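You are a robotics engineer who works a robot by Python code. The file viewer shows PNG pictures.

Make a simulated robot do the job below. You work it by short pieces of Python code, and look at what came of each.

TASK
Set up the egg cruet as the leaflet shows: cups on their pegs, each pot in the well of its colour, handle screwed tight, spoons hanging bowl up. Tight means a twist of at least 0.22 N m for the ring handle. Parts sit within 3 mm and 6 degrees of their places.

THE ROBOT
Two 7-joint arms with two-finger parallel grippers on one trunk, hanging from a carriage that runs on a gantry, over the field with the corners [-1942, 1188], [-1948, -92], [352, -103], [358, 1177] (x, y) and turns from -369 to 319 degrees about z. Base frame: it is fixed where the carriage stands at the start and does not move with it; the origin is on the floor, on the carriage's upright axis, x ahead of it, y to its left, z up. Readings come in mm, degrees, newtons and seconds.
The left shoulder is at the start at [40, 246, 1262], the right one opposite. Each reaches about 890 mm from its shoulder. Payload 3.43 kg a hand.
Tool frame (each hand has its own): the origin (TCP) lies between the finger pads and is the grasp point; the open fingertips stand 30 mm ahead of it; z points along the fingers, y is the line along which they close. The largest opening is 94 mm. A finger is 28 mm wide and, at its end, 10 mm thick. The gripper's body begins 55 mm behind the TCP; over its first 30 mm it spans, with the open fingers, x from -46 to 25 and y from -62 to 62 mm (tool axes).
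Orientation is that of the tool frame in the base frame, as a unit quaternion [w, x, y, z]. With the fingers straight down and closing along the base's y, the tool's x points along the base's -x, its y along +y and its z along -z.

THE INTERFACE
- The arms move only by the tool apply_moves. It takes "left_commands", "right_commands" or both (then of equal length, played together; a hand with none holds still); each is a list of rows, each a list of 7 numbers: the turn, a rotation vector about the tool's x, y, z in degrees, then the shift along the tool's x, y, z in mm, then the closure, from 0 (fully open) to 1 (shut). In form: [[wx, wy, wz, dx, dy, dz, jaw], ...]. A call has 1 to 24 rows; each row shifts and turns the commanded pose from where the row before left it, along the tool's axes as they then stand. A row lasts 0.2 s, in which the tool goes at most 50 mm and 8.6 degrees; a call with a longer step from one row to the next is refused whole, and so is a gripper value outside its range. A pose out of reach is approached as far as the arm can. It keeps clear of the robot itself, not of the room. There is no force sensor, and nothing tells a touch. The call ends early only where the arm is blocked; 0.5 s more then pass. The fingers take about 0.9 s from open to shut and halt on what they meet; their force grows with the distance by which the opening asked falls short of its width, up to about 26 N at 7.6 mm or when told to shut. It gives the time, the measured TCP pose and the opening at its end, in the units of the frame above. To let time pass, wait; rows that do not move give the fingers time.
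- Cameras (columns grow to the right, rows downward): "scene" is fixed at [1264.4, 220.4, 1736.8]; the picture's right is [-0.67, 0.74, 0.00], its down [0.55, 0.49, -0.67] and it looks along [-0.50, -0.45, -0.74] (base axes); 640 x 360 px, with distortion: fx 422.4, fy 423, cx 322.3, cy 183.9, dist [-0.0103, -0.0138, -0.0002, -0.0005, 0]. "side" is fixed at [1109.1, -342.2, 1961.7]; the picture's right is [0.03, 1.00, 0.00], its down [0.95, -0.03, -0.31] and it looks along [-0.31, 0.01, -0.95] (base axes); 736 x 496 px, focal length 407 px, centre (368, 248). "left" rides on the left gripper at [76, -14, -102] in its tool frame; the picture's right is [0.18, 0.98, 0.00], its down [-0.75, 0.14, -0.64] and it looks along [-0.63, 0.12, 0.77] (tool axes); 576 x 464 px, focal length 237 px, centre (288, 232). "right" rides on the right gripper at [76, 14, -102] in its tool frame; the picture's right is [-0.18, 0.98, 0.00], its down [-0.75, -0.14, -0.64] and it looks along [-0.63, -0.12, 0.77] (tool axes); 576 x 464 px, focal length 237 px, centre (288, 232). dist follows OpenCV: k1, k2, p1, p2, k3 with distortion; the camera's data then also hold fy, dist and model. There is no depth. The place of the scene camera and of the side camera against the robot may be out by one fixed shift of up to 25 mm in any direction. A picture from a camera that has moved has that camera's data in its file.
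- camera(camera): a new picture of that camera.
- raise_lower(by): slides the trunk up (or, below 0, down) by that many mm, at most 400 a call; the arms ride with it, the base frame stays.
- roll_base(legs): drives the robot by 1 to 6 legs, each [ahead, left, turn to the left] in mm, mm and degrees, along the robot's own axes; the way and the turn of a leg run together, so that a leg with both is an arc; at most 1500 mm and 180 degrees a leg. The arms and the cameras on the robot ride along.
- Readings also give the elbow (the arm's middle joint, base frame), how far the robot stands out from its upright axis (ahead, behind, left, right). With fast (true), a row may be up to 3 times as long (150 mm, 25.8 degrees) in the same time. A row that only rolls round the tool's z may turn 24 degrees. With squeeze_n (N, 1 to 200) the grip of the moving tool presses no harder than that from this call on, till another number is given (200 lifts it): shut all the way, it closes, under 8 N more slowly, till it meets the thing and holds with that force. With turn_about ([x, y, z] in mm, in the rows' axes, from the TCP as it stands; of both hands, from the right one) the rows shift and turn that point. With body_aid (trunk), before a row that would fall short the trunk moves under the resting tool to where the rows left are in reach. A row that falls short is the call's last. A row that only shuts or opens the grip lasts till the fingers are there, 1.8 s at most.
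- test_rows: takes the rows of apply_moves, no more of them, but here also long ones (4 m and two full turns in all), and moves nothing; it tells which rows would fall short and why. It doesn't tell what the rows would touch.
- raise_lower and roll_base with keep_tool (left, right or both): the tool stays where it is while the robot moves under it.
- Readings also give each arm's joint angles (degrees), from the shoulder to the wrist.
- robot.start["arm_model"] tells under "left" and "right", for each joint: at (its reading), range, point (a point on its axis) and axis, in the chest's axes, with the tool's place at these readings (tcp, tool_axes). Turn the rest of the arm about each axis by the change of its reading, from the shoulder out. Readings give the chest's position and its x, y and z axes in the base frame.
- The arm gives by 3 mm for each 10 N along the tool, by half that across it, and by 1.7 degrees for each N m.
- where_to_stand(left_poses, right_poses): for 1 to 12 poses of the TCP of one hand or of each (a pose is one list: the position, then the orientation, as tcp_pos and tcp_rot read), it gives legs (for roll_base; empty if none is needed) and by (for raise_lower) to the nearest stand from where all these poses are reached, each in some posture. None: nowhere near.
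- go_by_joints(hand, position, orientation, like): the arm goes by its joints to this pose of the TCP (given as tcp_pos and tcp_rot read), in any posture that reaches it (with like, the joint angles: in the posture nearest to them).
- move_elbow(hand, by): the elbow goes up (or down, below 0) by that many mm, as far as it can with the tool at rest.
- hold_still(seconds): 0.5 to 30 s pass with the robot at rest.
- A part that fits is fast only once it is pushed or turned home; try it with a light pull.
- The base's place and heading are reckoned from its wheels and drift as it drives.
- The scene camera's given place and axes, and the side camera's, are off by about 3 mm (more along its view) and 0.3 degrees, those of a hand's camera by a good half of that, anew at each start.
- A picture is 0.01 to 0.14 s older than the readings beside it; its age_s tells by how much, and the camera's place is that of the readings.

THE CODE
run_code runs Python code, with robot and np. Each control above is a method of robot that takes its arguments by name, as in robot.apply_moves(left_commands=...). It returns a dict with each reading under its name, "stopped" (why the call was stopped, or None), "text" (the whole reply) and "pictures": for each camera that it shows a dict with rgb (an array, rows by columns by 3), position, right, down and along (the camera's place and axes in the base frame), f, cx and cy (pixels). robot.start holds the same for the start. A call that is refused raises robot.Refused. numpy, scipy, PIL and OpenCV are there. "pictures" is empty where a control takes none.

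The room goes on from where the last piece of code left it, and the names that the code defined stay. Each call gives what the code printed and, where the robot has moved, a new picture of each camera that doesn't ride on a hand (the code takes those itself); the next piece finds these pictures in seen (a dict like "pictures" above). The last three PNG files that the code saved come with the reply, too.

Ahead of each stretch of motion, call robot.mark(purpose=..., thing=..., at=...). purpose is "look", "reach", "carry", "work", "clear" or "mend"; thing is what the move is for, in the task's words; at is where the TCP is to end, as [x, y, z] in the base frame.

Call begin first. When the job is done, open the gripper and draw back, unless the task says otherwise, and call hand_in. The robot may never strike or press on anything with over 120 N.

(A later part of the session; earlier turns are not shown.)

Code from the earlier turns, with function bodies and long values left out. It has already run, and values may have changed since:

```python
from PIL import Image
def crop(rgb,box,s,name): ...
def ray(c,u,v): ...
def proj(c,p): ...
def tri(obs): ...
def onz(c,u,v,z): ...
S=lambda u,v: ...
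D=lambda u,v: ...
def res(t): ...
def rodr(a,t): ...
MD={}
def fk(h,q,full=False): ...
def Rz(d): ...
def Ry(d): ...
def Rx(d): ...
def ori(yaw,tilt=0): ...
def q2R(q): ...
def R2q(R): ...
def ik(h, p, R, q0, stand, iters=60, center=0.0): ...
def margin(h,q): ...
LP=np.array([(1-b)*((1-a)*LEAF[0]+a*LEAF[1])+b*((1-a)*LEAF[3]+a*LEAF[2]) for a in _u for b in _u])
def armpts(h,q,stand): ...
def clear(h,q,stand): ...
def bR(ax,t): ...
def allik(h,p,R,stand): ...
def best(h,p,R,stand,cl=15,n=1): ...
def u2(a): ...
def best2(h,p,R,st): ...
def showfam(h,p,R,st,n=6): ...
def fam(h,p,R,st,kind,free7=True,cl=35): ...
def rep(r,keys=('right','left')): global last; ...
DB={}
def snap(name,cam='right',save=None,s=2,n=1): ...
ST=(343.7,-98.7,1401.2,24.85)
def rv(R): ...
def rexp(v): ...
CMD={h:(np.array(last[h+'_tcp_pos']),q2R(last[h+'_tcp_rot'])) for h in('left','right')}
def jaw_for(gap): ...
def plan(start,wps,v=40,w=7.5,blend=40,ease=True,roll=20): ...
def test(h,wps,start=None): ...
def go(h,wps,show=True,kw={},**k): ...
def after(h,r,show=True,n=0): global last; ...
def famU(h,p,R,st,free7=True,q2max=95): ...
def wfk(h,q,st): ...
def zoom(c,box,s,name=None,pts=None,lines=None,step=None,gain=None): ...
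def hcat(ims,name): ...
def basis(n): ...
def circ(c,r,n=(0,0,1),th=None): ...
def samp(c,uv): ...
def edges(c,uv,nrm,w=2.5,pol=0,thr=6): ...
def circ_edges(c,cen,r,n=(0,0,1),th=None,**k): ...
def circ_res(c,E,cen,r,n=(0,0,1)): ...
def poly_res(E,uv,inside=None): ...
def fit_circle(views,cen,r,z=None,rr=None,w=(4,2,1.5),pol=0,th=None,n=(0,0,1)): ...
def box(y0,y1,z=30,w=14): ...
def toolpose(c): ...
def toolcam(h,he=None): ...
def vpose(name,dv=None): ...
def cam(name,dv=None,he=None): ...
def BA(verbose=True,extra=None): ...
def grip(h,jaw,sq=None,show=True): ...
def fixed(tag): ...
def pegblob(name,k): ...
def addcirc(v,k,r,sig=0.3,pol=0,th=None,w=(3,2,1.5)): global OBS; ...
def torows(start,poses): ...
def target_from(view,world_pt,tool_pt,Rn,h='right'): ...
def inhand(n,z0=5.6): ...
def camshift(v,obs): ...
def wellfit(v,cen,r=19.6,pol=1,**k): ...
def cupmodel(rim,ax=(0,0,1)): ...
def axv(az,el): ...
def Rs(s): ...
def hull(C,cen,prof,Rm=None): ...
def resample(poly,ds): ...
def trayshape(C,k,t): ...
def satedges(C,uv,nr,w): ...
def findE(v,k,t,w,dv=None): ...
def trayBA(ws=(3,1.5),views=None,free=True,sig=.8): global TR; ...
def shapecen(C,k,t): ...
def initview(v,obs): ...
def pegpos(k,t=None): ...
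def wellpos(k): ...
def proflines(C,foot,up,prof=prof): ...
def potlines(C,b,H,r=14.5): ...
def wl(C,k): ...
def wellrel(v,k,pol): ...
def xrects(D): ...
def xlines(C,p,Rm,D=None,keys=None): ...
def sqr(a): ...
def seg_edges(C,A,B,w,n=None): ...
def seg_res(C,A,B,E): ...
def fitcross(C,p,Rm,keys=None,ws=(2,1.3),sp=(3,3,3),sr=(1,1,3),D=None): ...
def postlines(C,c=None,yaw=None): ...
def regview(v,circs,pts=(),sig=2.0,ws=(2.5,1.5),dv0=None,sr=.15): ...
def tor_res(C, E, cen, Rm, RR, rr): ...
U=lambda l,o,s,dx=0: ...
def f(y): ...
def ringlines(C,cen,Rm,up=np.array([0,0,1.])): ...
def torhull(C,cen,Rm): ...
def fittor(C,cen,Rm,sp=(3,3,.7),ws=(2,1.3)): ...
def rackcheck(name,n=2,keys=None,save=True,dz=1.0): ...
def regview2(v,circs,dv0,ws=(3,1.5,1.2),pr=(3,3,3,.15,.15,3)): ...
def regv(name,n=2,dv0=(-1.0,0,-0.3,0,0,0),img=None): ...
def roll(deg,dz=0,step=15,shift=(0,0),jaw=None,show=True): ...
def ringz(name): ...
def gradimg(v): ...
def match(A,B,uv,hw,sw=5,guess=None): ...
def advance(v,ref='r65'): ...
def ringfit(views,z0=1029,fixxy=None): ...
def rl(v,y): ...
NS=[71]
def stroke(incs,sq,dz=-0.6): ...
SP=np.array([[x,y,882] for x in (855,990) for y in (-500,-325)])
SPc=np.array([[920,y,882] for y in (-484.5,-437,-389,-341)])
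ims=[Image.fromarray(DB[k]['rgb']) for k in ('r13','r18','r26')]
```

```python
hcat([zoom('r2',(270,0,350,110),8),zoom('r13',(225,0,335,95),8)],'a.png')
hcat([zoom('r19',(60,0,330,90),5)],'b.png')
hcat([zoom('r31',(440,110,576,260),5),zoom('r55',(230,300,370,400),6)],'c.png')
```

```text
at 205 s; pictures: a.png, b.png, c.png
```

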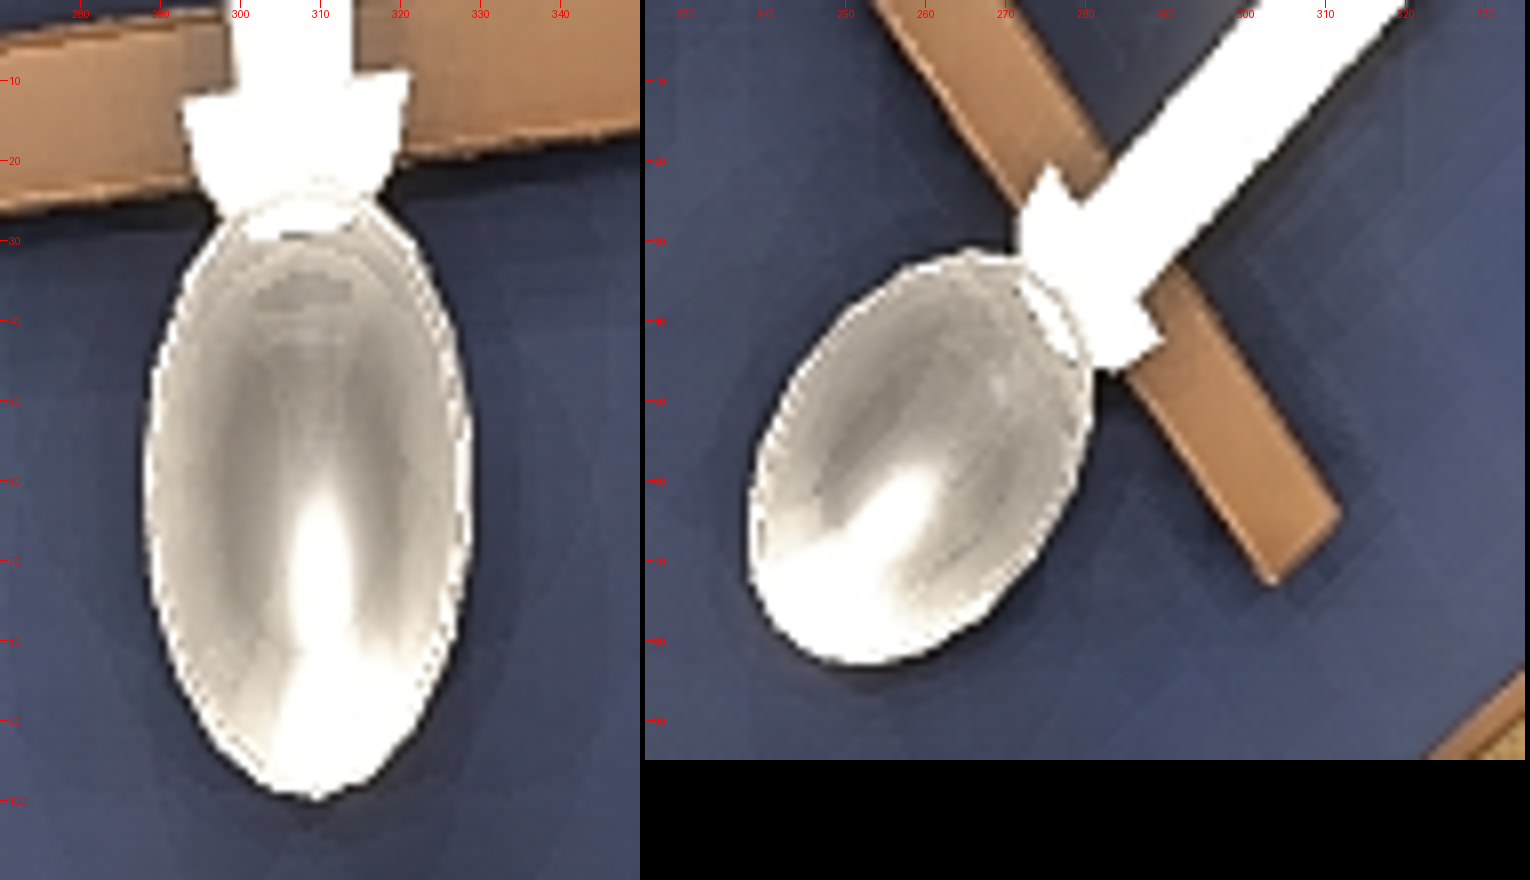

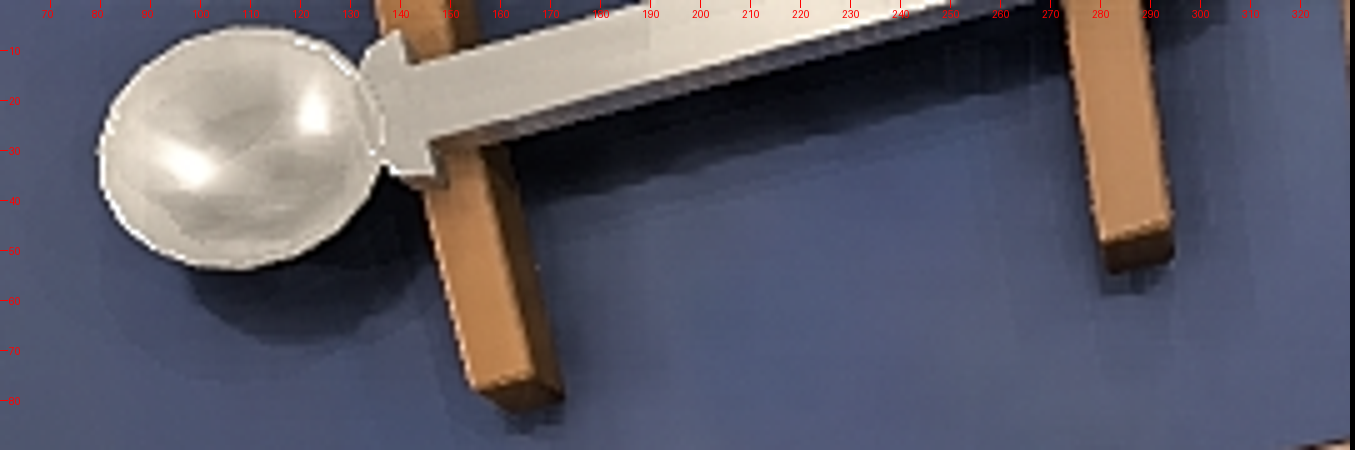

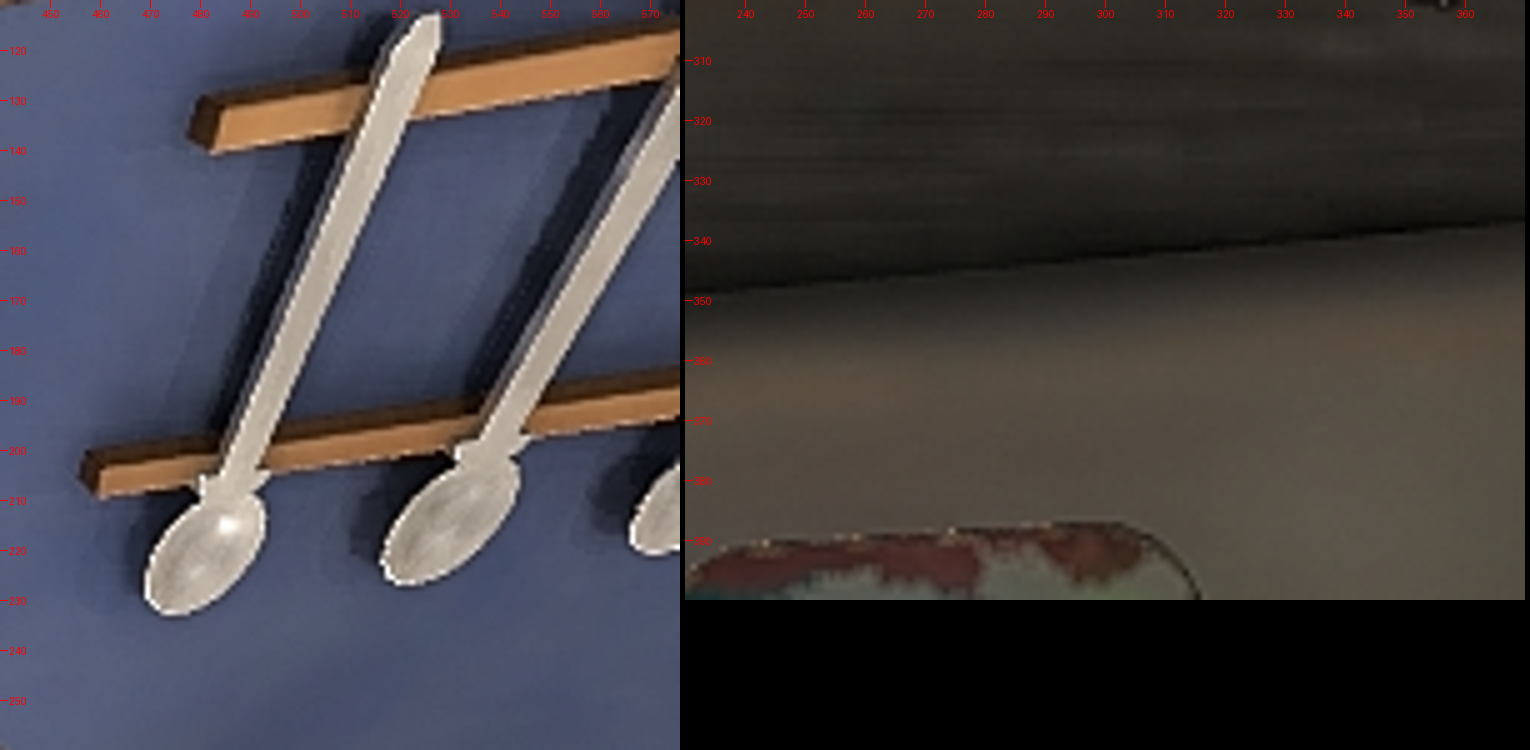

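```python
print(tri([(cam('r13'),275.6,20.5),(cam('r19'),140,6)]),tri([(cam('r13'),290,42.5),(cam('r19'),147,34.5)]))
for z in (881,883,885):
    print(z,[onz(cam('r2'),*u,z) for u in [(292.7,12.3),(321.3,8.7),(309.3,100),(288,60),(329,58)]])
    print(z,[onz(cam('r31'),*u,z) for u in [(479.5,205),(493.7,203.8),(526.5,112.5)]])
# spoon model: origin at shoulder line, top face; x towards tip
SD=dict(hw=3.7,th=3.0,sw=6.5,sb=-20.,a=16.,b=11.,zb=0.,L=90.,Lt=7.,tw=1.5)
def spoonparts(D):
    t=np.linspace(0,2*np.pi,73)
    bowl=np.c_[D['sb']+D['a']*np.cos(t),D['b']*np.sin(t),np.full(73,D['zb'])]
    hw,sw,L,Lt,tw=D['hw'],D['sw'],D['L'],D['Lt'],D['tw']
    top=np.array([[0,-sw,0],[0,-hw,0],[L-Lt,-hw,0],[L,-tw,0],[L,tw,0],[L-Lt,hw,0],[0,hw,0],[0,sw,0]])
    return bowl,top,top-[0,0,D['th']]
def spoonlines(C,p,R,D=None,bottom=True):
    b,t,u=spoonparts(D or SD);return [proj(C,x@R.T+p) for x in ((b,t,u) if bottom else (b,t))]
SPW=[np.array([897.,y,883]) for y in (-484.5,-437,-389,-341)]
hcat([zoom(k,bx,s,lines=sum([spoonlines(cam(k),p,np.eye(3)) for p in SPW],[])) for k,bx,s in [('r2',(180,0,540,110),2.5),('r31',(440,100,576,240),4)]],'a.png')
```

```text
(array([ 897.35, -478.42,  881.35]), array([0.63, 0.63])) (array([ 897.38, -492.04,  881.8 ]), array([0.83, 0.83]))
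881 [array([ 897.87, -381.38,  881.  ]), array([ 897.76, -395.15,  881.  ]), array([ 859.36, -387.76,  881.  ]), array([ 879.5 , -377.26,  881.  ]), array([ 878.17, -399.02,  881.  ])]
881 [array([ 899.7 , -333.26,  881.  ]), array([ 898.62, -347.03,  881.  ]), array([ 986.67, -341.65,  881.  ])]
883 [array([ 897.77, -381.34,  883.  ]), array([ 897.66, -394.93,  883.  ]), array([ 859.75, -387.63,  883.  ]), array([ 879.63, -377.27,  883.  ]), array([ 878.32, -398.75,  883.  ])]
883 [array([ 901.34, -331.62,  883.  ]), array([ 900.27, -345.26,  883.  ]), array([ 987.46, -339.93,  883.  ])]
885 [array([ 897.66, -381.3 ,  885.  ]), array([ 897.56, -394.71,  885.  ]), array([ 860.15, -387.51,  885.  ]), array([ 879.77, -377.28,  885.  ]), array([ 878.48, -398.49,  885.  ])]
885 [array([ 902.97, -329.98,  885.  ]), array([ 901.92, -343.49,  885.  ]), array([ 988.25, -338.21,  885.  ])]
at 205 s; pictures: a.png
```

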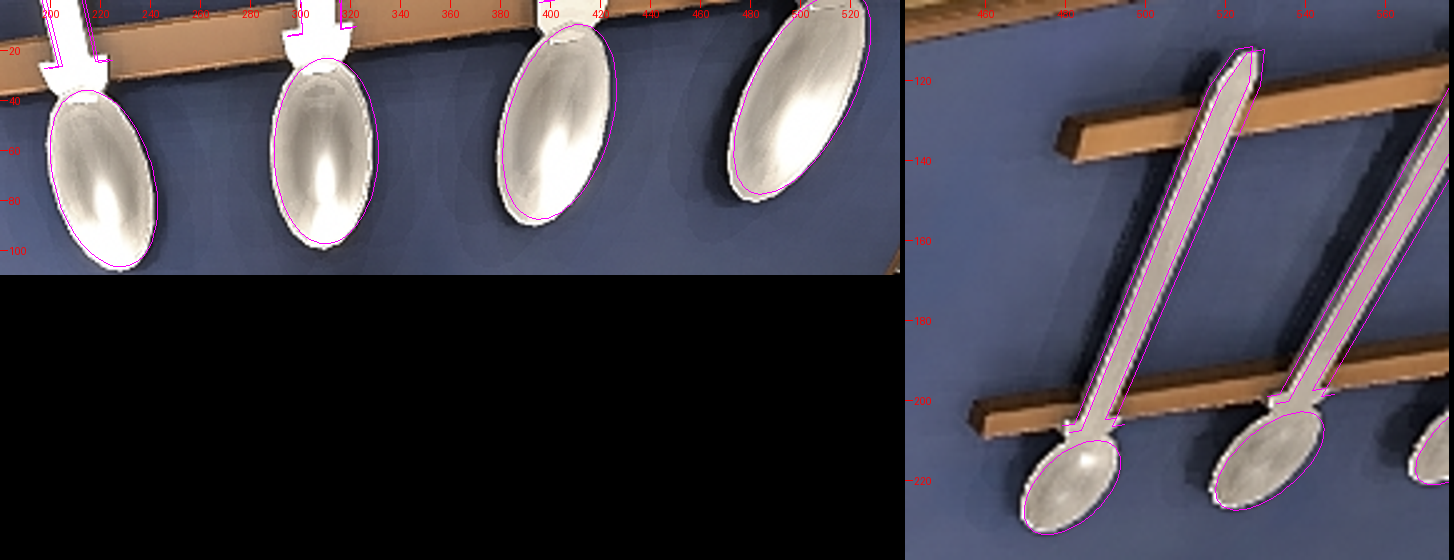

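```python
print(LP.min(0),LP.max(0))
# leaflet plane from scene view: find views that see the lower row of panels
P6=onz(cam('side0') if 'side0' in DB else seen['side'],272,205,930)
print(P6,[k for k in DB if DB[k].get('cam')!='right'])
ims=[]
for k in DB:
    if DB[k].get('cam')!='right': continue
    C=cam(k)
    for nm,P in (('6',np.array([640,-585,925.])),('7',np.array([640,-490,925.]))):
        uv=proj(C,P);d=np.linalg.norm(P-C['position']);dd=(P-C['position'])@C['along']
        if dd>0 and 0<uv[0]<576 and 0<uv[1]<464 and (uv[1]<260 or uv[0]<100 or uv[0]>480): print(k,nm,round(d),uv.round())
```

```text
[ 518.85 -734.36  869.34] [ 680.85 -336.36 1132.34]
[ 643.46 -591.76  930.  ] ['l0', 'sc0', 'sd0', 'ls', 'sc1', 'sd1', 'sc2', 'sd2']
r1 6 400 [490. 265.]
rs 6 537 [190. 251.]
rs 7 497 [234. 244.]
r2 6 343 [523. 337.]
r3 6 342 [524. 338.]
r5 6 338 [535. 346.]
r6 6 337 [536. 347.]
r7 6 341 [522. 331.]
r13 7 299 [ 82. 267.]
r14 7 274 [ 21. 329.]
r15 7 281 [ 46. 303.]
r31 7 561 [555. 349.]
r68 6 575 [483. 328.]
r80 7 468 [575. 249.]
at 205 s; pictures: none, as the robot has not moved
```

```python
def rot(im,a): return im.rotate(a,expand=True,resample=Image.BICUBIC)
def cr(k,b,s):
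    im=Image.fromarray(DB[k]['rgb']).crop(b);a=np.array(im).astype(float);lo,hi=np.percentile(a,[1,99.5]);im=Image.fromarray(np.clip((a-lo)/(hi-lo)*255,0,255).astype(np.uint8))
    return im.resize((im.width*s,im.height*s),Image.LANCZOS)
hcat([rot(cr('r5',(470,280,576,400),8),180),rot(cr('r2',(470,275,576,395),8),180)],'a.png')
hcat([rot(cr('r13',(30,210,140,320),8),180),rot(cr('r15',(0,240,110,350),8),180)],'b.png')
```

```text
at 205 s; pictures: a.png, b.png
```

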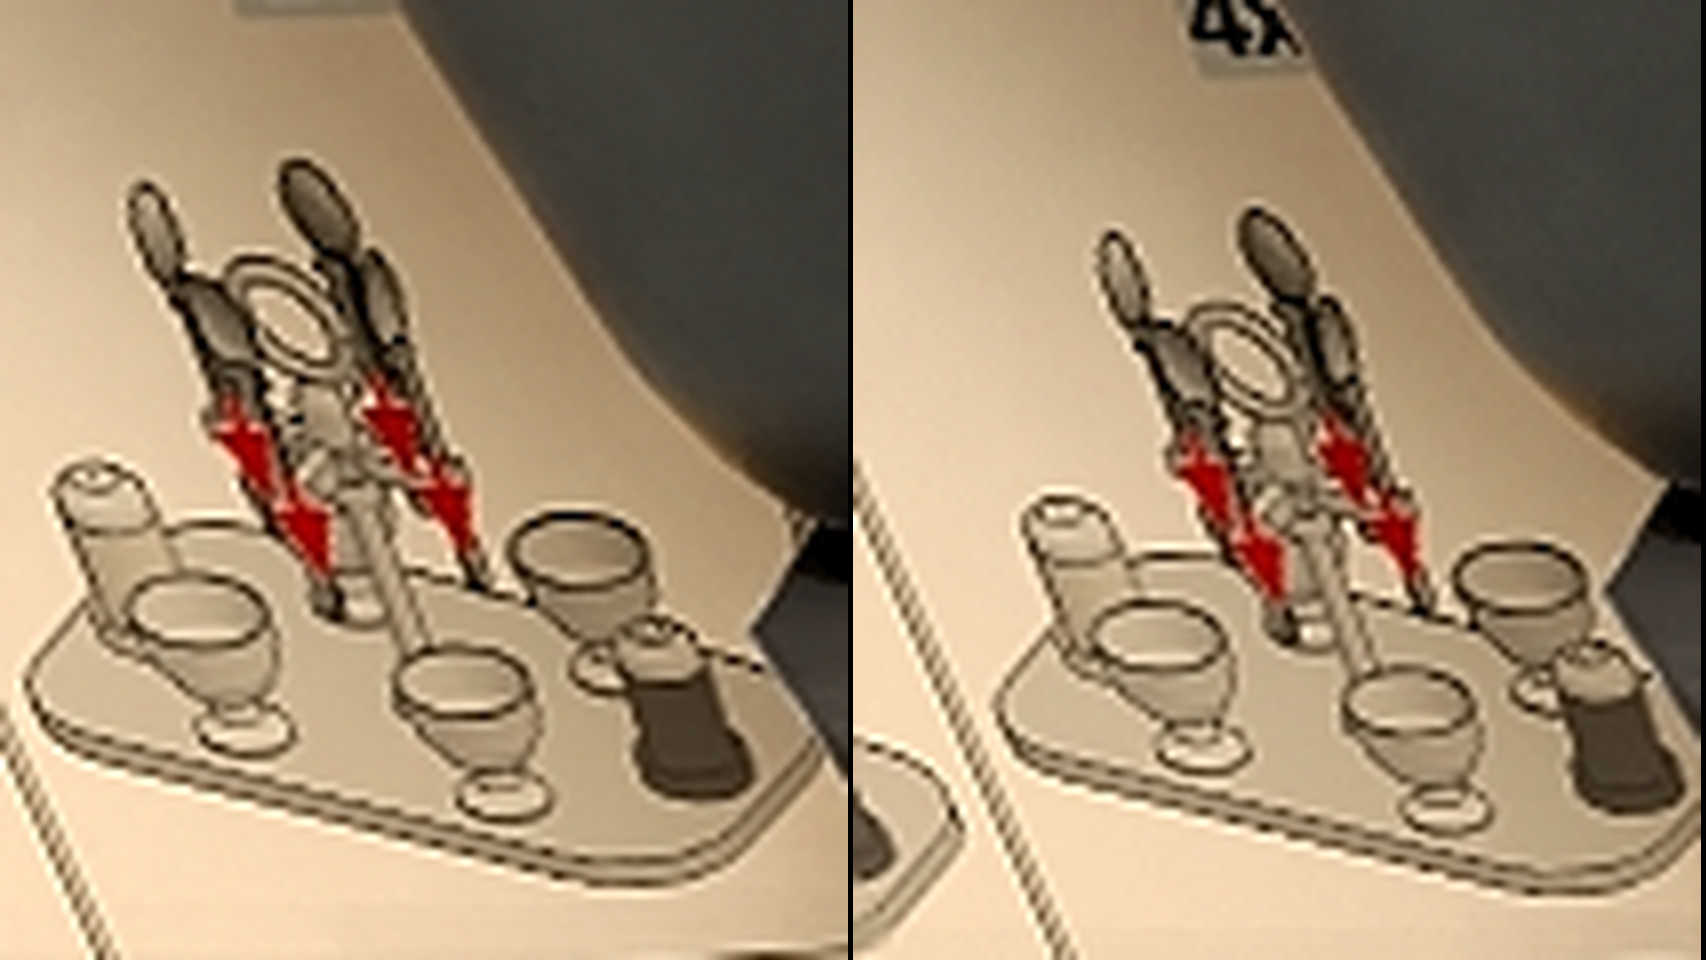

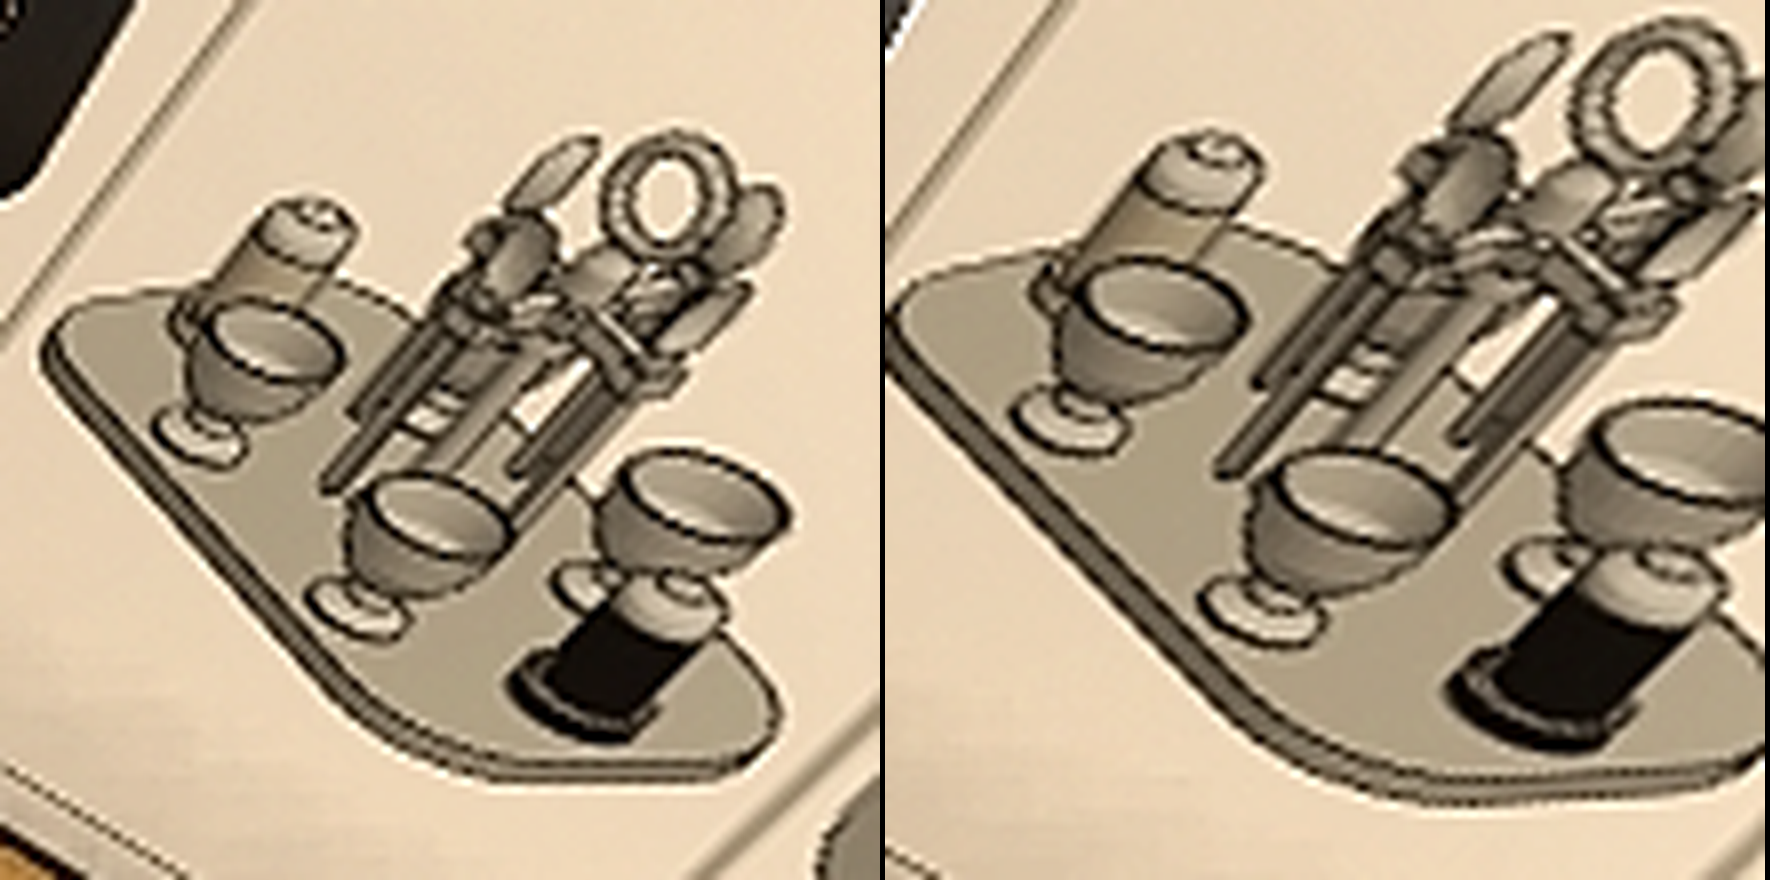

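```python
import time
POST=np.array([730.,-120.]);SD_AX=-54.2
def grasp_geom(al,hc=8.0):
    # returns TCP - bowl centre (rim plane) in spoon frame (x to tip, z = hollow side) for pick tilt al
    a=np.radians(al);zt=np.array([np.sin(a),0,-np.cos(a)]);xt=np.array([np.cos(a),0,np.sin(a)])
    # contact point on corner bisector
    bis=(-zt+xt)/np.sqrt(2);d=hc/bis[2]
    return -(30*zt-14*xt)-d*bis
def spoonR(d): # spoon frame when hanging in the slot of direction d
    o=Rz(d)@[1,0,0];x=np.array([0,0,-1.]);return np.c_[x,np.cross(o,x),o]
def pickpose(k,al): return np.array([876.5,(-484.5,-437,-389,-341)[k],881.5])+grasp_geom(al),ori(180,-al)
def placepose(d,al,up=0):
    Rs_=spoonR(d);bc=np.r_[POST,1006.6+up]+37.5*Rs_[:,2]
    return bc+Rs_@grasp_geom(al),Rs_@ori(180,-al)
print(pickpose(0,45),placepose(-54.2,45),ori(125.8,45))
def mU(p,R,st,h='right',ret=False):
    s=allik(h,p,R,st)
    if len(s): s=s[(s[:,2]<-20)&(s[:,0]>0)]
    if len(s)==0: return (-1,None) if ret else -1
    m=margin(h,s);m[:,3]=np.minimum(s[:,3]-12,144-s[:,3]);m=m.min(1);i=m.argmax()
    return (m[i],s[i]) if ret else m[i]
t=time.time();print(mU(*pickpose(0,45),ST,ret=True),time.time()-t)
DS=[-54.2,35.8,125.8,-144.2]
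for al in (45,50,55,60):
    for z in (1401,1460):
        st=(343.7,-98.7,z,24.85)
        print(al,z,'pick',[round(mU(*pickpose(k,al),st)) for k in range(4)],'place',[(round(mU(*placepose(d,al),st)),round(mU(*placepose(d,al,100),st))) for d in DS])
```

```text
(array([ 865.19, -484.5 ,  904.61]), array([[ 0.71, -0.  ,  0.71],
       [-0.  , -1.  , -0.  ],
       [ 0.71,  0.  , -0.71]])) (array([ 765.46, -169.16, 1017.91]), array([[ 0.41, -0.81, -0.41],
       [-0.57, -0.58,  0.57],
       [-0.71,  0.  , -0.71]])) [[ 0.41 -0.81 -0.41]
 [-0.57 -0.58  0.57]
 [-0.71  0.   -0.71]]
(np.float64(28.483016154924925), array([  44.4 ,   87.52, -118.52,  104.39,   29.63,  -32.49,  -79.27])) 0.0038869380950927734
45 1401 pick [28, 36, 33, 32] place [(33, 24), (6, 4), (1, 3), (1, -1)]
45 1460 pick [51, 47, 45, 43] place [(41, 29), (5, 5), (0, 3), (11, -1)]
50 1401 pick [41, 38, 35, 34] place [(31, 22), (10, 9), (5, 7), (-1, -1)]
50 1460 pick [44, 45, 45, 44] place [(38, 27), (10, 9), (5, 6), (10, -1)]
55 1401 pick [33, 35, 34, 32] place [(28, 20), (14, 12), (10, 13), (-1, -1)]
55 1460 pick [35, 35, 35, 35] place [(35, 24), (13, 13), (8, 10), (8, -1)]
60 1401 pick [27, 24, 24, 23] place [(26, 18), (15, 14), (13, 13), (-1, -1)]
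60 1460 pick [28, 27, 27, 26] place [(33, 22), (16, 15), (9, 14), (7, -1)]
at 205 s; pictures: none, as the robot has not moved
```

```python
res_=[]
t=time.time()
for al in (50,55,60):
  for x in (200,250,300,344):
    for y in (-98,-30,50):
      for hd in (-45,-30,-15,0,12,25,40,55):
        st=(x,y,1455,hd)
        pk=[mU(*pickpose(k,al),st) for k in (0,3)]
        if min(pk)<5: continue
        pl=[min(mU(*placepose(d,al),st),mU(*placepose(d,al,100),st)) for d in DS]
        res_.append((al,x,y,hd,*np.round(pk),*np.round(pl)))
print(time.time()-t)
A=np.array(res_)
o=np.argsort(-A[:,4:].min(1))
print(A[o[:25]])
for j in range(4):
    o=np.argsort(-np.minimum(A[:,4:6].min(1),A[:,6+j]));print(DS[j]);print(A[o[:5]])
```

```text
5.133082866668701
[[ 60. 300.  50.   0.  44.  60.  26.   6.  11.   9.]
 [ 60. 250.  50.  12.  41.  59.  24.   6.   9.   8.]
 [ 60. 300. -98.  12.  56.  48.  29.   8.   8.   6.]
 [ 60. 200. -30.  25.  47.  56.  25.   4.   8.   8.]
 [ 60. 250. -98.  25.  45.  45.  28.   8.  10.   4.]
 [ 60. 250. -30.  12.  53.  58.  27.   4.  10.  10.]
 [ 55. 250. -98.  25.  54.  54.  31.   3.   8.   3.]
 [ 60. 344. -30.   0.  61.  53.  29.  10.   6.   3.]
 [ 60. 300. -30.  12.  57.  53.  28.  10.  10.   2.]
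 [ 60. 344.  50.   0.  52.  57.  25.  11.  10.   2.]
 [ 55. 250.  50.  12.  43.  62.  25.   1.   7.   7.]
 [ 55. 344. -30.   0.  64.  58.  31.   3.   1.   2.]
 [ 60. 200. -30.  40.  35.  39.  29.   4.   3.   1.]
 [ 55. 344.  50.   0.  55.  62.  26.   7.   6.   1.]
 [ 55. 250.  50.  25.  45.  54.  20.   3.   1.   1.]
 [ 50. 344.  50.   0.  56.  61.  28.   1.   4.   0.]
 [ 60. 300.  50.  12.  49.  56.  24.   9.   7.   0.]
 [ 55. 300. -30.  12.  63.  58.  29.   5.   7.   0.]
 [ 55. 200.  50.  25.  35.  59.  20.   0.   4.   2.]
 [ 60. 250. -30.  25.  44.  46.  24.   9.   8.   0.]
 [ 55. 200. -30.  40.  42.  48.  29.   1.   2.   0.]
 [ 50. 250. -98.  25.  63.  55.  31.  -1.   5.   1.]
 [ 50. 250. -98.  55.  27.  36.  28.   0.   0.  -1.]
 [ 50. 250. -98.  40.  43.  50.  31.   4.   3.  -1.]
 [ 50. 200. -98.   0.  40.  46.  19.  -1.  -1.  28.]]
-54.2
[[ 50. 250. -30.  40.  40.  47.  35.   3.   2.  -1.]
 [ 50. 344. -98.  12.  55.  49.  35.  -1.  -1.  -1.]
 [ 50. 344. -98.   0.  60.  56.  35.  -1.  -1.   6.]
 [ 50. 300. -98.  25.  52.  49.  34.   5.   4.  -1.]
 [ 50. 300. -98.  12.  61.  55.  33.  -1.  -1.   4.]]
35.8
[[ 60. 344. -98.  25.  27.  26.  21.  15.  10.  -1.]
 [ 55. 344. -98.  40.  16.  16.  14.  13.   8.  -1.]
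 [ 60. 344. -98.  12.  47.  43.  30.  13.   5.  -1.]
 [ 60. 344. -30.  12.  47.  45.  29.  13.  10.  -1.]
 [ 60. 300. -98.  25.  35.  34.  26.  12.   9.  -1.]]
125.8
[[ 60. 250.  50.   0.  29.  51.  25.  -1.  11.  18.]
 [ 60. 300.  50.   0.  44.  60.  26.   6.  11.   9.]
 [ 60. 200. -98.  12.  50.  56.  29.  -1.  11.  21.]
 [ 60. 200. -30.   0.  28.  42.  25.  -1.  10.  28.]
 [ 60. 344.  50.   0.  52.  57.  25.  11.  10.   2.]]
-144.2
[[ 55. 250. -98. -15.  34.  39.  10.  -1.  -1.  32.]
 [ 60. 250. -98. -15.  32.  38.  12.  -1.  -1.  34.]
 [ 60. 200. -98.   0.  38.  43.  27.  -1.   3.  31.]
 [ 50. 250. -98. -15.  34.  39.   8.  -1.  -1.  30.]
 [ 55. 200. -98.   0.  39.  45.  24.  -1.  -1.  29.]]
at 205 s; pictures: none, as the robot has not moved
```

```python
for al in (55,60):
    for k in (3,0):
        print('pick',al,k,pickpose(k,al)[0]);showfam('right',*pickpose(k,al),ST,n=9)
for d in DS[:3]:
    for up in (0,100):
        print('place',d,up,placepose(d,60,up)[0]);showfam('right',*placepose(d,60,up),ST,n=6)
Image.fromarray(seen['scene']['rgb']).crop((480,0,640,240)).resize((800,1200),Image.BICUBIC).save('a.png')
```

```text
pick 55 3 [ 861.37 -341.    902.18]
   [ -30.   -1.   20.  111.    0.  -27. -169.] [ 354. -369. 1093.] m3 c-36
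   [ -34.   16.    6.  110.   14.  -28. -156.] [ 382. -460. 1116.] m16 c-37
   [ -35.   33.   -7.  110.   26.  -31. -143.] [ 436. -528. 1149.] m29 c-37
   [ -31.   46.  -20.  109.   35.  -35. -133.] [ 492. -563. 1179.] m35 c-33
   [ -23.   57.  -36.  109.   43.  -39. -124.] [ 549. -578. 1208.] m35 c2
   [ 167.  117.  129.  108.   47.  -42. -118.] [ 587. -578. 1227.] m3 c4
   [   6.   68.  -76.  108.   52.  -46. -111.] [ 633. -570. 1248.] m32 c9
   [  39.   68. -117.  107.   58.  -52. -101.] [ 689. -545. 1274.] m26 c19
   [  61.   61. -146.  106.   62.  -58.  -91.] [ 734. -508. 1293.] m1 c31
pick 55 0 [ 861.37 -484.5   902.18]
   [  5. -16.  86.  99. -55. -37. 170.] [ 488. -236. 1068.] m2 c-48
   [ 22. -15. 106.  98. -64. -47. 157.] [ 564. -201. 1088.] m8 c-26
   [ 36. -11. 123.  97. -70. -57. 145.] [ 632. -192. 1117.] m12 c-17
   [ 48.  -4. 138.  96. -72. -68. 130.] [ 697. -202. 1157.] m9 c-6
   [ -50.   43.    9.  103.   14.  -18. -124.] [ 431. -589. 1220.] m16 c-42
   [ 71.  12. 144. 103.  23. -82.  22.] [ 795. -257. 1272.] m3 c31
   [ 71.  19. 144.  99.  55. -80. -10.] [ 799. -299. 1275.] m3 c31
   [ -43.   73.  -25.  101.   40.  -27. -100.] [ 568. -619. 1301.] m23 c11
   [  55.   79. -142.   99.   55.  -37.  -84.] [ 672. -580. 1331.] m5 c25
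pick 60 3 [ 859.66 -341.    900.62]
   [ -31.   -3.   20.  109.    1.  -19. -171.] [ 347. -362. 1095.] m1 c-40
   [ -35.   16.    5.  108.   18.  -21. -157.] [ 378. -458. 1116.] m15 c-49
   [ -34.   32.  -10.  108.   32.  -25. -145.] [ 433. -524. 1146.] m27 c-36
   [ -28.   49.  -29.  106.   45.  -31. -133.] [ 510. -563. 1181.] m38 c-33
   [ -21.   55.  -41.  106.   51.  -34. -128.] [ 546. -570. 1197.] m33 c-22
   [ -14.   59.  -51.  105.   55.  -37. -124.] [ 574. -571. 1208.] m29 c-19
   [   7.   65.  -81.  104.   63.  -43. -116.] [ 631. -560. 1231.] m21 c-15
   [  32.   65. -112.  103.   69.  -50. -109.] [ 679. -538. 1249.] m15 c-9
   [  54.   58. -144.  102.   76.  -58. -100.] [ 731. -495. 1266.] m3 c4
pick 60 0 [ 859.66 -484.5   900.62]
   [  1. -15.  83.  98. -53. -28. 171.] [ 469. -246. 1067.] m1 c-41
   [ 20. -15. 106.  95. -66. -40. 158.] [ 554. -207. 1083.] m8 c-40
   [ 33. -11. 123.  94. -75. -51. 148.] [ 621. -201. 1108.] m9 c-37
   [ -40.   16.   28.  102.   -5.  -11. -148.] [ 362. -482. 1137.] m24 c-40
   [ -49.   41.    6.  101.   21.  -13. -127.] [ 425. -581. 1211.] m17 c-40
   [ 67.  21. 145.  95.  67. -85. -22.] [ 790. -316. 1255.] m2 c23
   [ 70.  17. 146. 100.  38. -87.   4.] [ 795. -287. 1265.] m1 c23
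   [160. 104. 123.  98.  53. -28. -98.] [ 600. -607. 1295.] m10 c-10
   [  52.   73. -146.   95.   67.  -41.  -85.] [ 686. -563. 1309.] m1 c5
place -54.2 0 [ 763.12 -165.93 1023.44]
   [ 25.  59. -35. 115. -82.  -1.  28.] [ 695. -518. 1240.] m2 c133
   [ 45.  67. -63. 117. -67.   4.  31.] [ 720. -529. 1301.] m17 c171
   [ 73.  69. -98. 118. -54.   9.  34.] [ 740. -524. 1354.] m26 c171
   [ 108.   61. -142.  120.  -34.   13.   41.] [ 767. -491. 1432.] m5 c171
   [105. -15. 140. 116.  72.   3.  76.] [ 751. -105. 1466.] m7 c171
   [-58. 142.   6. 120.  -2.  16.  52.] [ 791. -392. 1517.] m5 c171
place -54.2 100 [ 763.12 -165.93 1123.44]
   [ 54.  71. -56. 125. -77.  13.  42.] [ 724. -536. 1335.] m7 c192
   [ 81.  74. -88. 126. -66.  17.  43.] [ 729. -540. 1383.] m18 c209
   [ 117.   70. -130.  127.  -52.   20.   46.] [ 735. -531. 1445.] m17 c216
   [-45. 120.  24. 128. -36.  22.  50.] [ 738. -504. 1508.] m16 c216
   [123. -16. 139. 126.  71.  15.  76.] [ 716. -116. 1561.] m7 c216
   [-37. 143.   1. 129.  -4.  25.  58.] [ 739. -411. 1599.] m4 c216
place 35.8 0 [ 775.93  -86.88 1023.44]
   [  90.   22. -117.   88.  -82.   25.  -39.] [ 820. -260. 1388.] m2 c171
   [  94.   20. -123.   89.  -76.   29.  -37.] [ 819. -252. 1407.] m8 c171
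   [  98.   18. -130.   91.  -69.   33.  -34.] [ 816. -240. 1428.] m15 c171
   [ 102.   15. -136.   92.  -63.   36.  -31.] [ 812. -229. 1446.] m11 c171
   [ 104.   13. -141.   93.  -56.   39.  -28.] [ 807. -218. 1461.] m6 c171
   [ 107.   11. -145.   94.  -50.   41.  -25.] [ 801. -208. 1474.] m2 c171
place 35.8 100 [ 775.93  -86.88 1123.44]
   [ 106.   23. -120.   97.  -82.   37.  -36.] [ 814. -271. 1474.] m2 c216
   [ 108.   22. -124.   98.  -78.   39.  -34.] [ 810. -266. 1487.] m6 c216
   [ 113.   19. -131.   99.  -70.   43.  -31.] [ 801. -255. 1511.] m14 c216
   [ 117.   16. -137.  101.  -62.   46.  -28.] [ 792. -244. 1531.] m10 c216
   [ 120.   14. -142.  102.  -55.   48.  -25.] [ 783. -234. 1546.] m5 c216
   [ 122.   11. -146.  103.  -48.   50.  -22.] [ 774. -224. 1558.] m1 c216
place 125.8 0 [ 696.88  -74.07 1023.44]
   [  97.   -1. -126.  114.  -84.   -1.  -78.] [ 776. -133. 1423.] m0 c171
   [ 101.   -5. -130.  114.  -78.    1.  -77.] [ 764. -119. 1446.] m6 c171
   [ 103.   -6. -132.  115.  -75.    3.  -76.] [ 759. -113. 1455.] m9 c171
   [ 110.  -13. -138.  116.  -63.    7.  -73.] [ 729.  -87. 1490.] m9 c171
   [ 110.  -13. -139.  116.  -63.    7.  -73.] [ 726.  -85. 1492.] m8 c171
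   [ 115.  -19. -144.  117.  -53.   10.  -70.] [ 697.  -65. 1513.] m3 c171
place 125.8 100 [ 696.88  -74.07 1123.44]
   [ 115.   -0. -121.  124.  -80.   13.  -77.] [ 756. -148. 1531.] m4 c216
   [ 118.   -2. -124.  124.  -76.   15.  -76.] [ 745. -142. 1545.] m8 c216
   [ 122.   -5. -127.  125.  -71.   16.  -75.] [ 729. -134. 1562.] m13 c216
   [ 129.  -10. -132.  126.  -60.   19.  -73.] [ 696. -118. 1591.] m13 c216
   [ 129.  -10. -132.  126.  -59.   19.  -73.] [ 693. -117. 1592.] m13 c216
   [ 137.  -18. -139.  127.  -45.   22.  -70.] [ 640.  -95. 1618.] m5 c216
at 205 s; pictures: a.png
```

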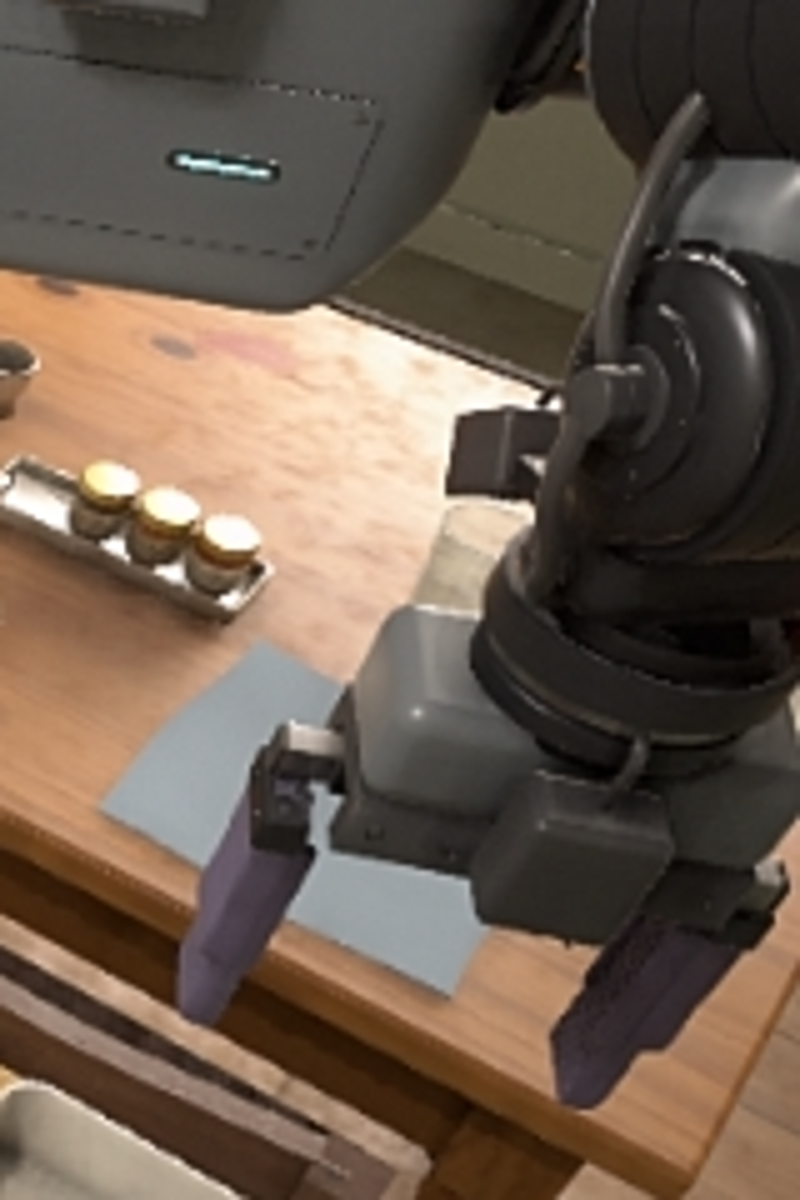

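```python
def mC(h,p,R,st,cl=35,ret=False,up=True):
    s=allik(h,p,R,st)
    if len(s) and up: s=s[(s[:,2]*(1 if h=='right' else -1)<-20)&(s[:,0]>0)]
    if len(s)==0: return (-1,None) if ret else -1
    m=margin(h,s);m[:,3]=np.minimum(s[:,3]-12,144-s[:,3]);m=m.min(1);o=np.argsort(-m)
    for i in o[::max(1,len(o)//12)]:
        if clear(h,s[i],st)>cl: return (m[i],s[i]) if ret else m[i]
    return (-2,None) if ret else -2
for al in (45,48,50):
    for k in (3,1,0):
        s=allik('right',*pickpose(k,al),ST);s=s[(s[:,2]<-20)&(s[:,0]>0)&(s[:,1]>40)];s=s[np.argsort(s[:,2])]
        print(al,k,[(int(q[2]),int(margin('right',q).min()),int(clear('right',q,ST))) for q in s[::max(1,len(s)//6)]])
for al in (48,50):
  for z in (1280,1340,1400,1460):
    for hd in (25,35):
        st=(343.7,-98.7,z,hd)
        print(al,z,hd,'pick',[round(mC('right',*pickpose(k,al),st)) for k in range(4)],'place',[(round(mU(*placepose(d,al),st)),round(mU(*placepose(d,al,100),st))) for d in DS])
print(MD['left']['rng'].tolist(), last['left_joint angles'])
R_=[]
for al in (45,):
  for x in (250,300,344):
    for z in (1340,1400,1455):
      for hd in (-45,-35,-25,-15,-5):
        st=(x,-98,z,hd)
        L_=[mC('left',*pickpose(k,al),st,up=False) for k in (2,3)]+[min(mC('left',*placepose(d,al),st,up=False),mC('left',*placepose(d,al,100),st,up=False)) for d in DS[1:3]]
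        Rr=[mC('right',*pickpose(k,al),st) for k in (0,1)]+[min(mU(*placepose(d,al),st),mU(*placepose(d,al,100),st)) for d in (DS[0],DS[3])]
        R_.append((al,x,z,hd,*np.round(L_),*np.round(Rr)))
A=np.array(R_);o=np.argsort(-A[:,[4,5,6,7,9,11]].min(1));print(A[o[:12]])
```

```text
45 3 [(-142, 4, 44), (-134, 12, 44), (-125, 21, 44), (-114, 32, 44), (-108, 32, 44), (-101, 32, 44), (-88, 31, 44), (-75, 31, 44), (-64, 31, 44)]
45 1 [(-146, 0, 44), (-133, 13, 44), (-100, 35, 44)]
45 0 [(-118, 28, 44)]
48 3 [(-142, 4, 40), (-139, 7, 40), (-135, 11, 40), (-126, 20, 40), (-115, 31, 40), (-107, 33, 40), (-104, 33, 40), (-91, 33, 40), (-79, 32, 40), (-67, 32, 40), (-67, 32, 40)]
48 1 [(-134, 12, 40), (-127, 19, 40), (-108, 36, 40), (-76, 36, 40)]
48 0 [(-146, 0, 40), (-144, 2, 40), (-107, 39, 40)]
50 3 [(-144, 2, 37), (-137, 9, 38), (-135, 11, 38), (-129, 17, 38), (-119, 27, 38), (-109, 34, 38), (-108, 34, 38), (-96, 33, 38), (-83, 33, 38), (-77, 33, 38), (-71, 33, 36)]
50 1 [(-144, 2, 37), (-127, 19, 38), (-120, 26, 38), (-102, 37, 38), (-73, 37, 38)]
50 0 [(-129, 17, 38), (-129, 17, 38), (-88, 41, 37)]
48 1280 25 pick [22, 18, 15, 13] place [(21, 17), (8, 3), (7, 8), (-1, -1)]
48 1280 35 pick [22, 16, 13, 10] place [(14, 10), (6, 3), (12, 11), (-1, -1)]
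48 1340 25 pick [30, 26, 20, 22] place [(25, 19), (9, 6), (5, 8), (-1, -1)]
48 1340 35 pick [30, 26, 22, -1] place [(-1, 12), (8, 8), (10, 13), (-1, -1)]
48 1400 25 pick [40, 37, 34, 33] place [(31, 22), (8, 8), (5, 7), (-1, -1)]
48 1400 35 pick [15, 35, 33, 31] place [(25, 15), (12, 8), (7, 12), (-1, -1)]
48 1460 25 pick [47, 48, 46, 45] place [(39, 27), (9, 9), (4, 5), (11, -1)]
48 1460 35 pick [35, 36, 37, 37] place [(33, -1), (12, 11), (5, 9), (8, -1)]
50 1280 25 pick [22, 18, 15, -1] place [(20, 17), (9, 5), (7, 11), (-1, -1)]
50 1280 35 pick [22, 17, 13, 11] place [(13, 9), (8, 6), (14, 11), (-1, -1)]
50 1340 25 pick [31, 18, 24, 23] place [(24, 18), (10, 6), (8, 10), (-1, -1)]
50 1340 35 pick [31, 26, 7, 21] place [(17, 11), (11, 8), (11, 12), (-1, -1)]
50 1400 25 pick [41, 38, 35, 34] place [(30, 21), (10, 9), (5, 7), (-1, -1)]
50 1400 35 pick [-1, 31, 30, 30] place [(24, 14), (12, 10), (7, 14), (-1, -1)]
50 1460 25 pick [44, 45, 45, 44] place [(37, 27), (10, 9), (5, 7), (10, -1)]
50 1460 35 pick [30, 31, 33, 33] place [(32, -1), (14, 12), (5, 10), (7, -1)]
[[-66.0, 170.0], [-23.0, 147.0], [-147.0, 147.0], [2.0, 144.0], [-84.0, 84.0], [-115.0, 115.0], [-172.0, 172.0]] [122.0, 22.3, -108.6, 93.1, -83.0, 29.0, 157.8]
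[[  45.  250. 1340.  -45.   37.   35.   24.   -1.   -1.   -1.   -1.   21.]
 [  45.  250. 1340.  -25.   17.   28.   22.   -1.   -2.    2.    3.   28.]
 [  45.  250. 1340.  -15.   -1.   12.   23.    4.    9.   18.   17.   21.]
 [  45.  250. 1340.   -5.   -1.   -1.   20.   13.   18.   29.   29.   13.]
 [  45.  250. 1400.  -45.   43.   44.   30.   -1.   -1.   -1.   -1.   22.]
 [  45.  250. 1455.  -45.   36.   47.   25.   -1.   -1.   -1.   -1.   23.]
 [  45.  250. 1400.   -5.   -1.   -1.   17.   17.   31.   34.   28.   17.]
 [  45.  250. 1400.  -15.   -1.   -1.   25.    9.    8.   18.   13.   24.]
 [  45.  250. 1455.  -15.   -1.   -1.   26.   15.   19.   24.    4.   29.]
 [  45.  250. 1455.   -5.   -1.   -1.    9.   22.   22.   36.   25.   22.]
 [  45.  250. 1455.  -35.   11.   32.   26.    2.   -1.   -1.   -1.   32.]
 [  45.  300. 1400.  -35.   30.   39.   24.   -1.   -2.    7.   -1.   29.]]
at 205 s; pictures: none, as the robot has not moved
```

```python
AL=50
GS=(grasp_geom(AL),ori(180,-AL))   # TCP pose in the spoon frame, origin at the bowl centre
def hold(bc,psi,phi,G=None):
    G=G or GS;Rs_=Rz(psi)@Ry(phi);return np.array(bc,float)+Rs_@G[0],Rs_@G[1]
def polar(d,r,z): return np.r_[POST+r*np.array([np.cos(np.radians(d)),np.sin(np.radians(d))]),z]
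print(np.allclose(hold(polar(35.8,37.5,1006.6),35.8,90)[1],placepose(35.8,AL)[1]))
YS=(-484.5,-437,-389,-341)
def carry(k,d):
    y=YS[k];w=[hold([868,y+5,960],0,22)]
    if d==-54.2: w+=[hold([825,-265,1075],-25,72),hold(polar(d,75,1110),d,90)]
    if d==35.8: w+=[hold([845,-260,1075],5,70),hold([815,-130,1112],28,90),hold(polar(d,65,1110),d,90)]
    if d==125.8: w+=[hold([845,-260,1075],10,70),hold([808,-110,1112],60,90),hold([755,-55,1112],100,90),hold(polar(d,60,1110),d,90)]
    return w
p0,R0_=CMD['right']
for k,d in ((3,-54.2),(2,125.8),(1,35.8)):
    pk=pickpose(k,AL)
    w=[(p0+[0,0,60],R0_),(np.array([810,-270,1080.]),ori(155,-25)),(pk[0]+[0,0,40],pk[1]),pk]+carry(k,d)+[placepose(d,AL,100),placepose(d,AL,50),placepose(d,AL,0)]
    print(k,d,len(w),test('right',w))
```

```text
True
3 -54.2 10 every row is in reach
2 125.8 12 every row is in reach
1 35.8 11 every row is in reach
at 205 s; pictures: scene, side
```

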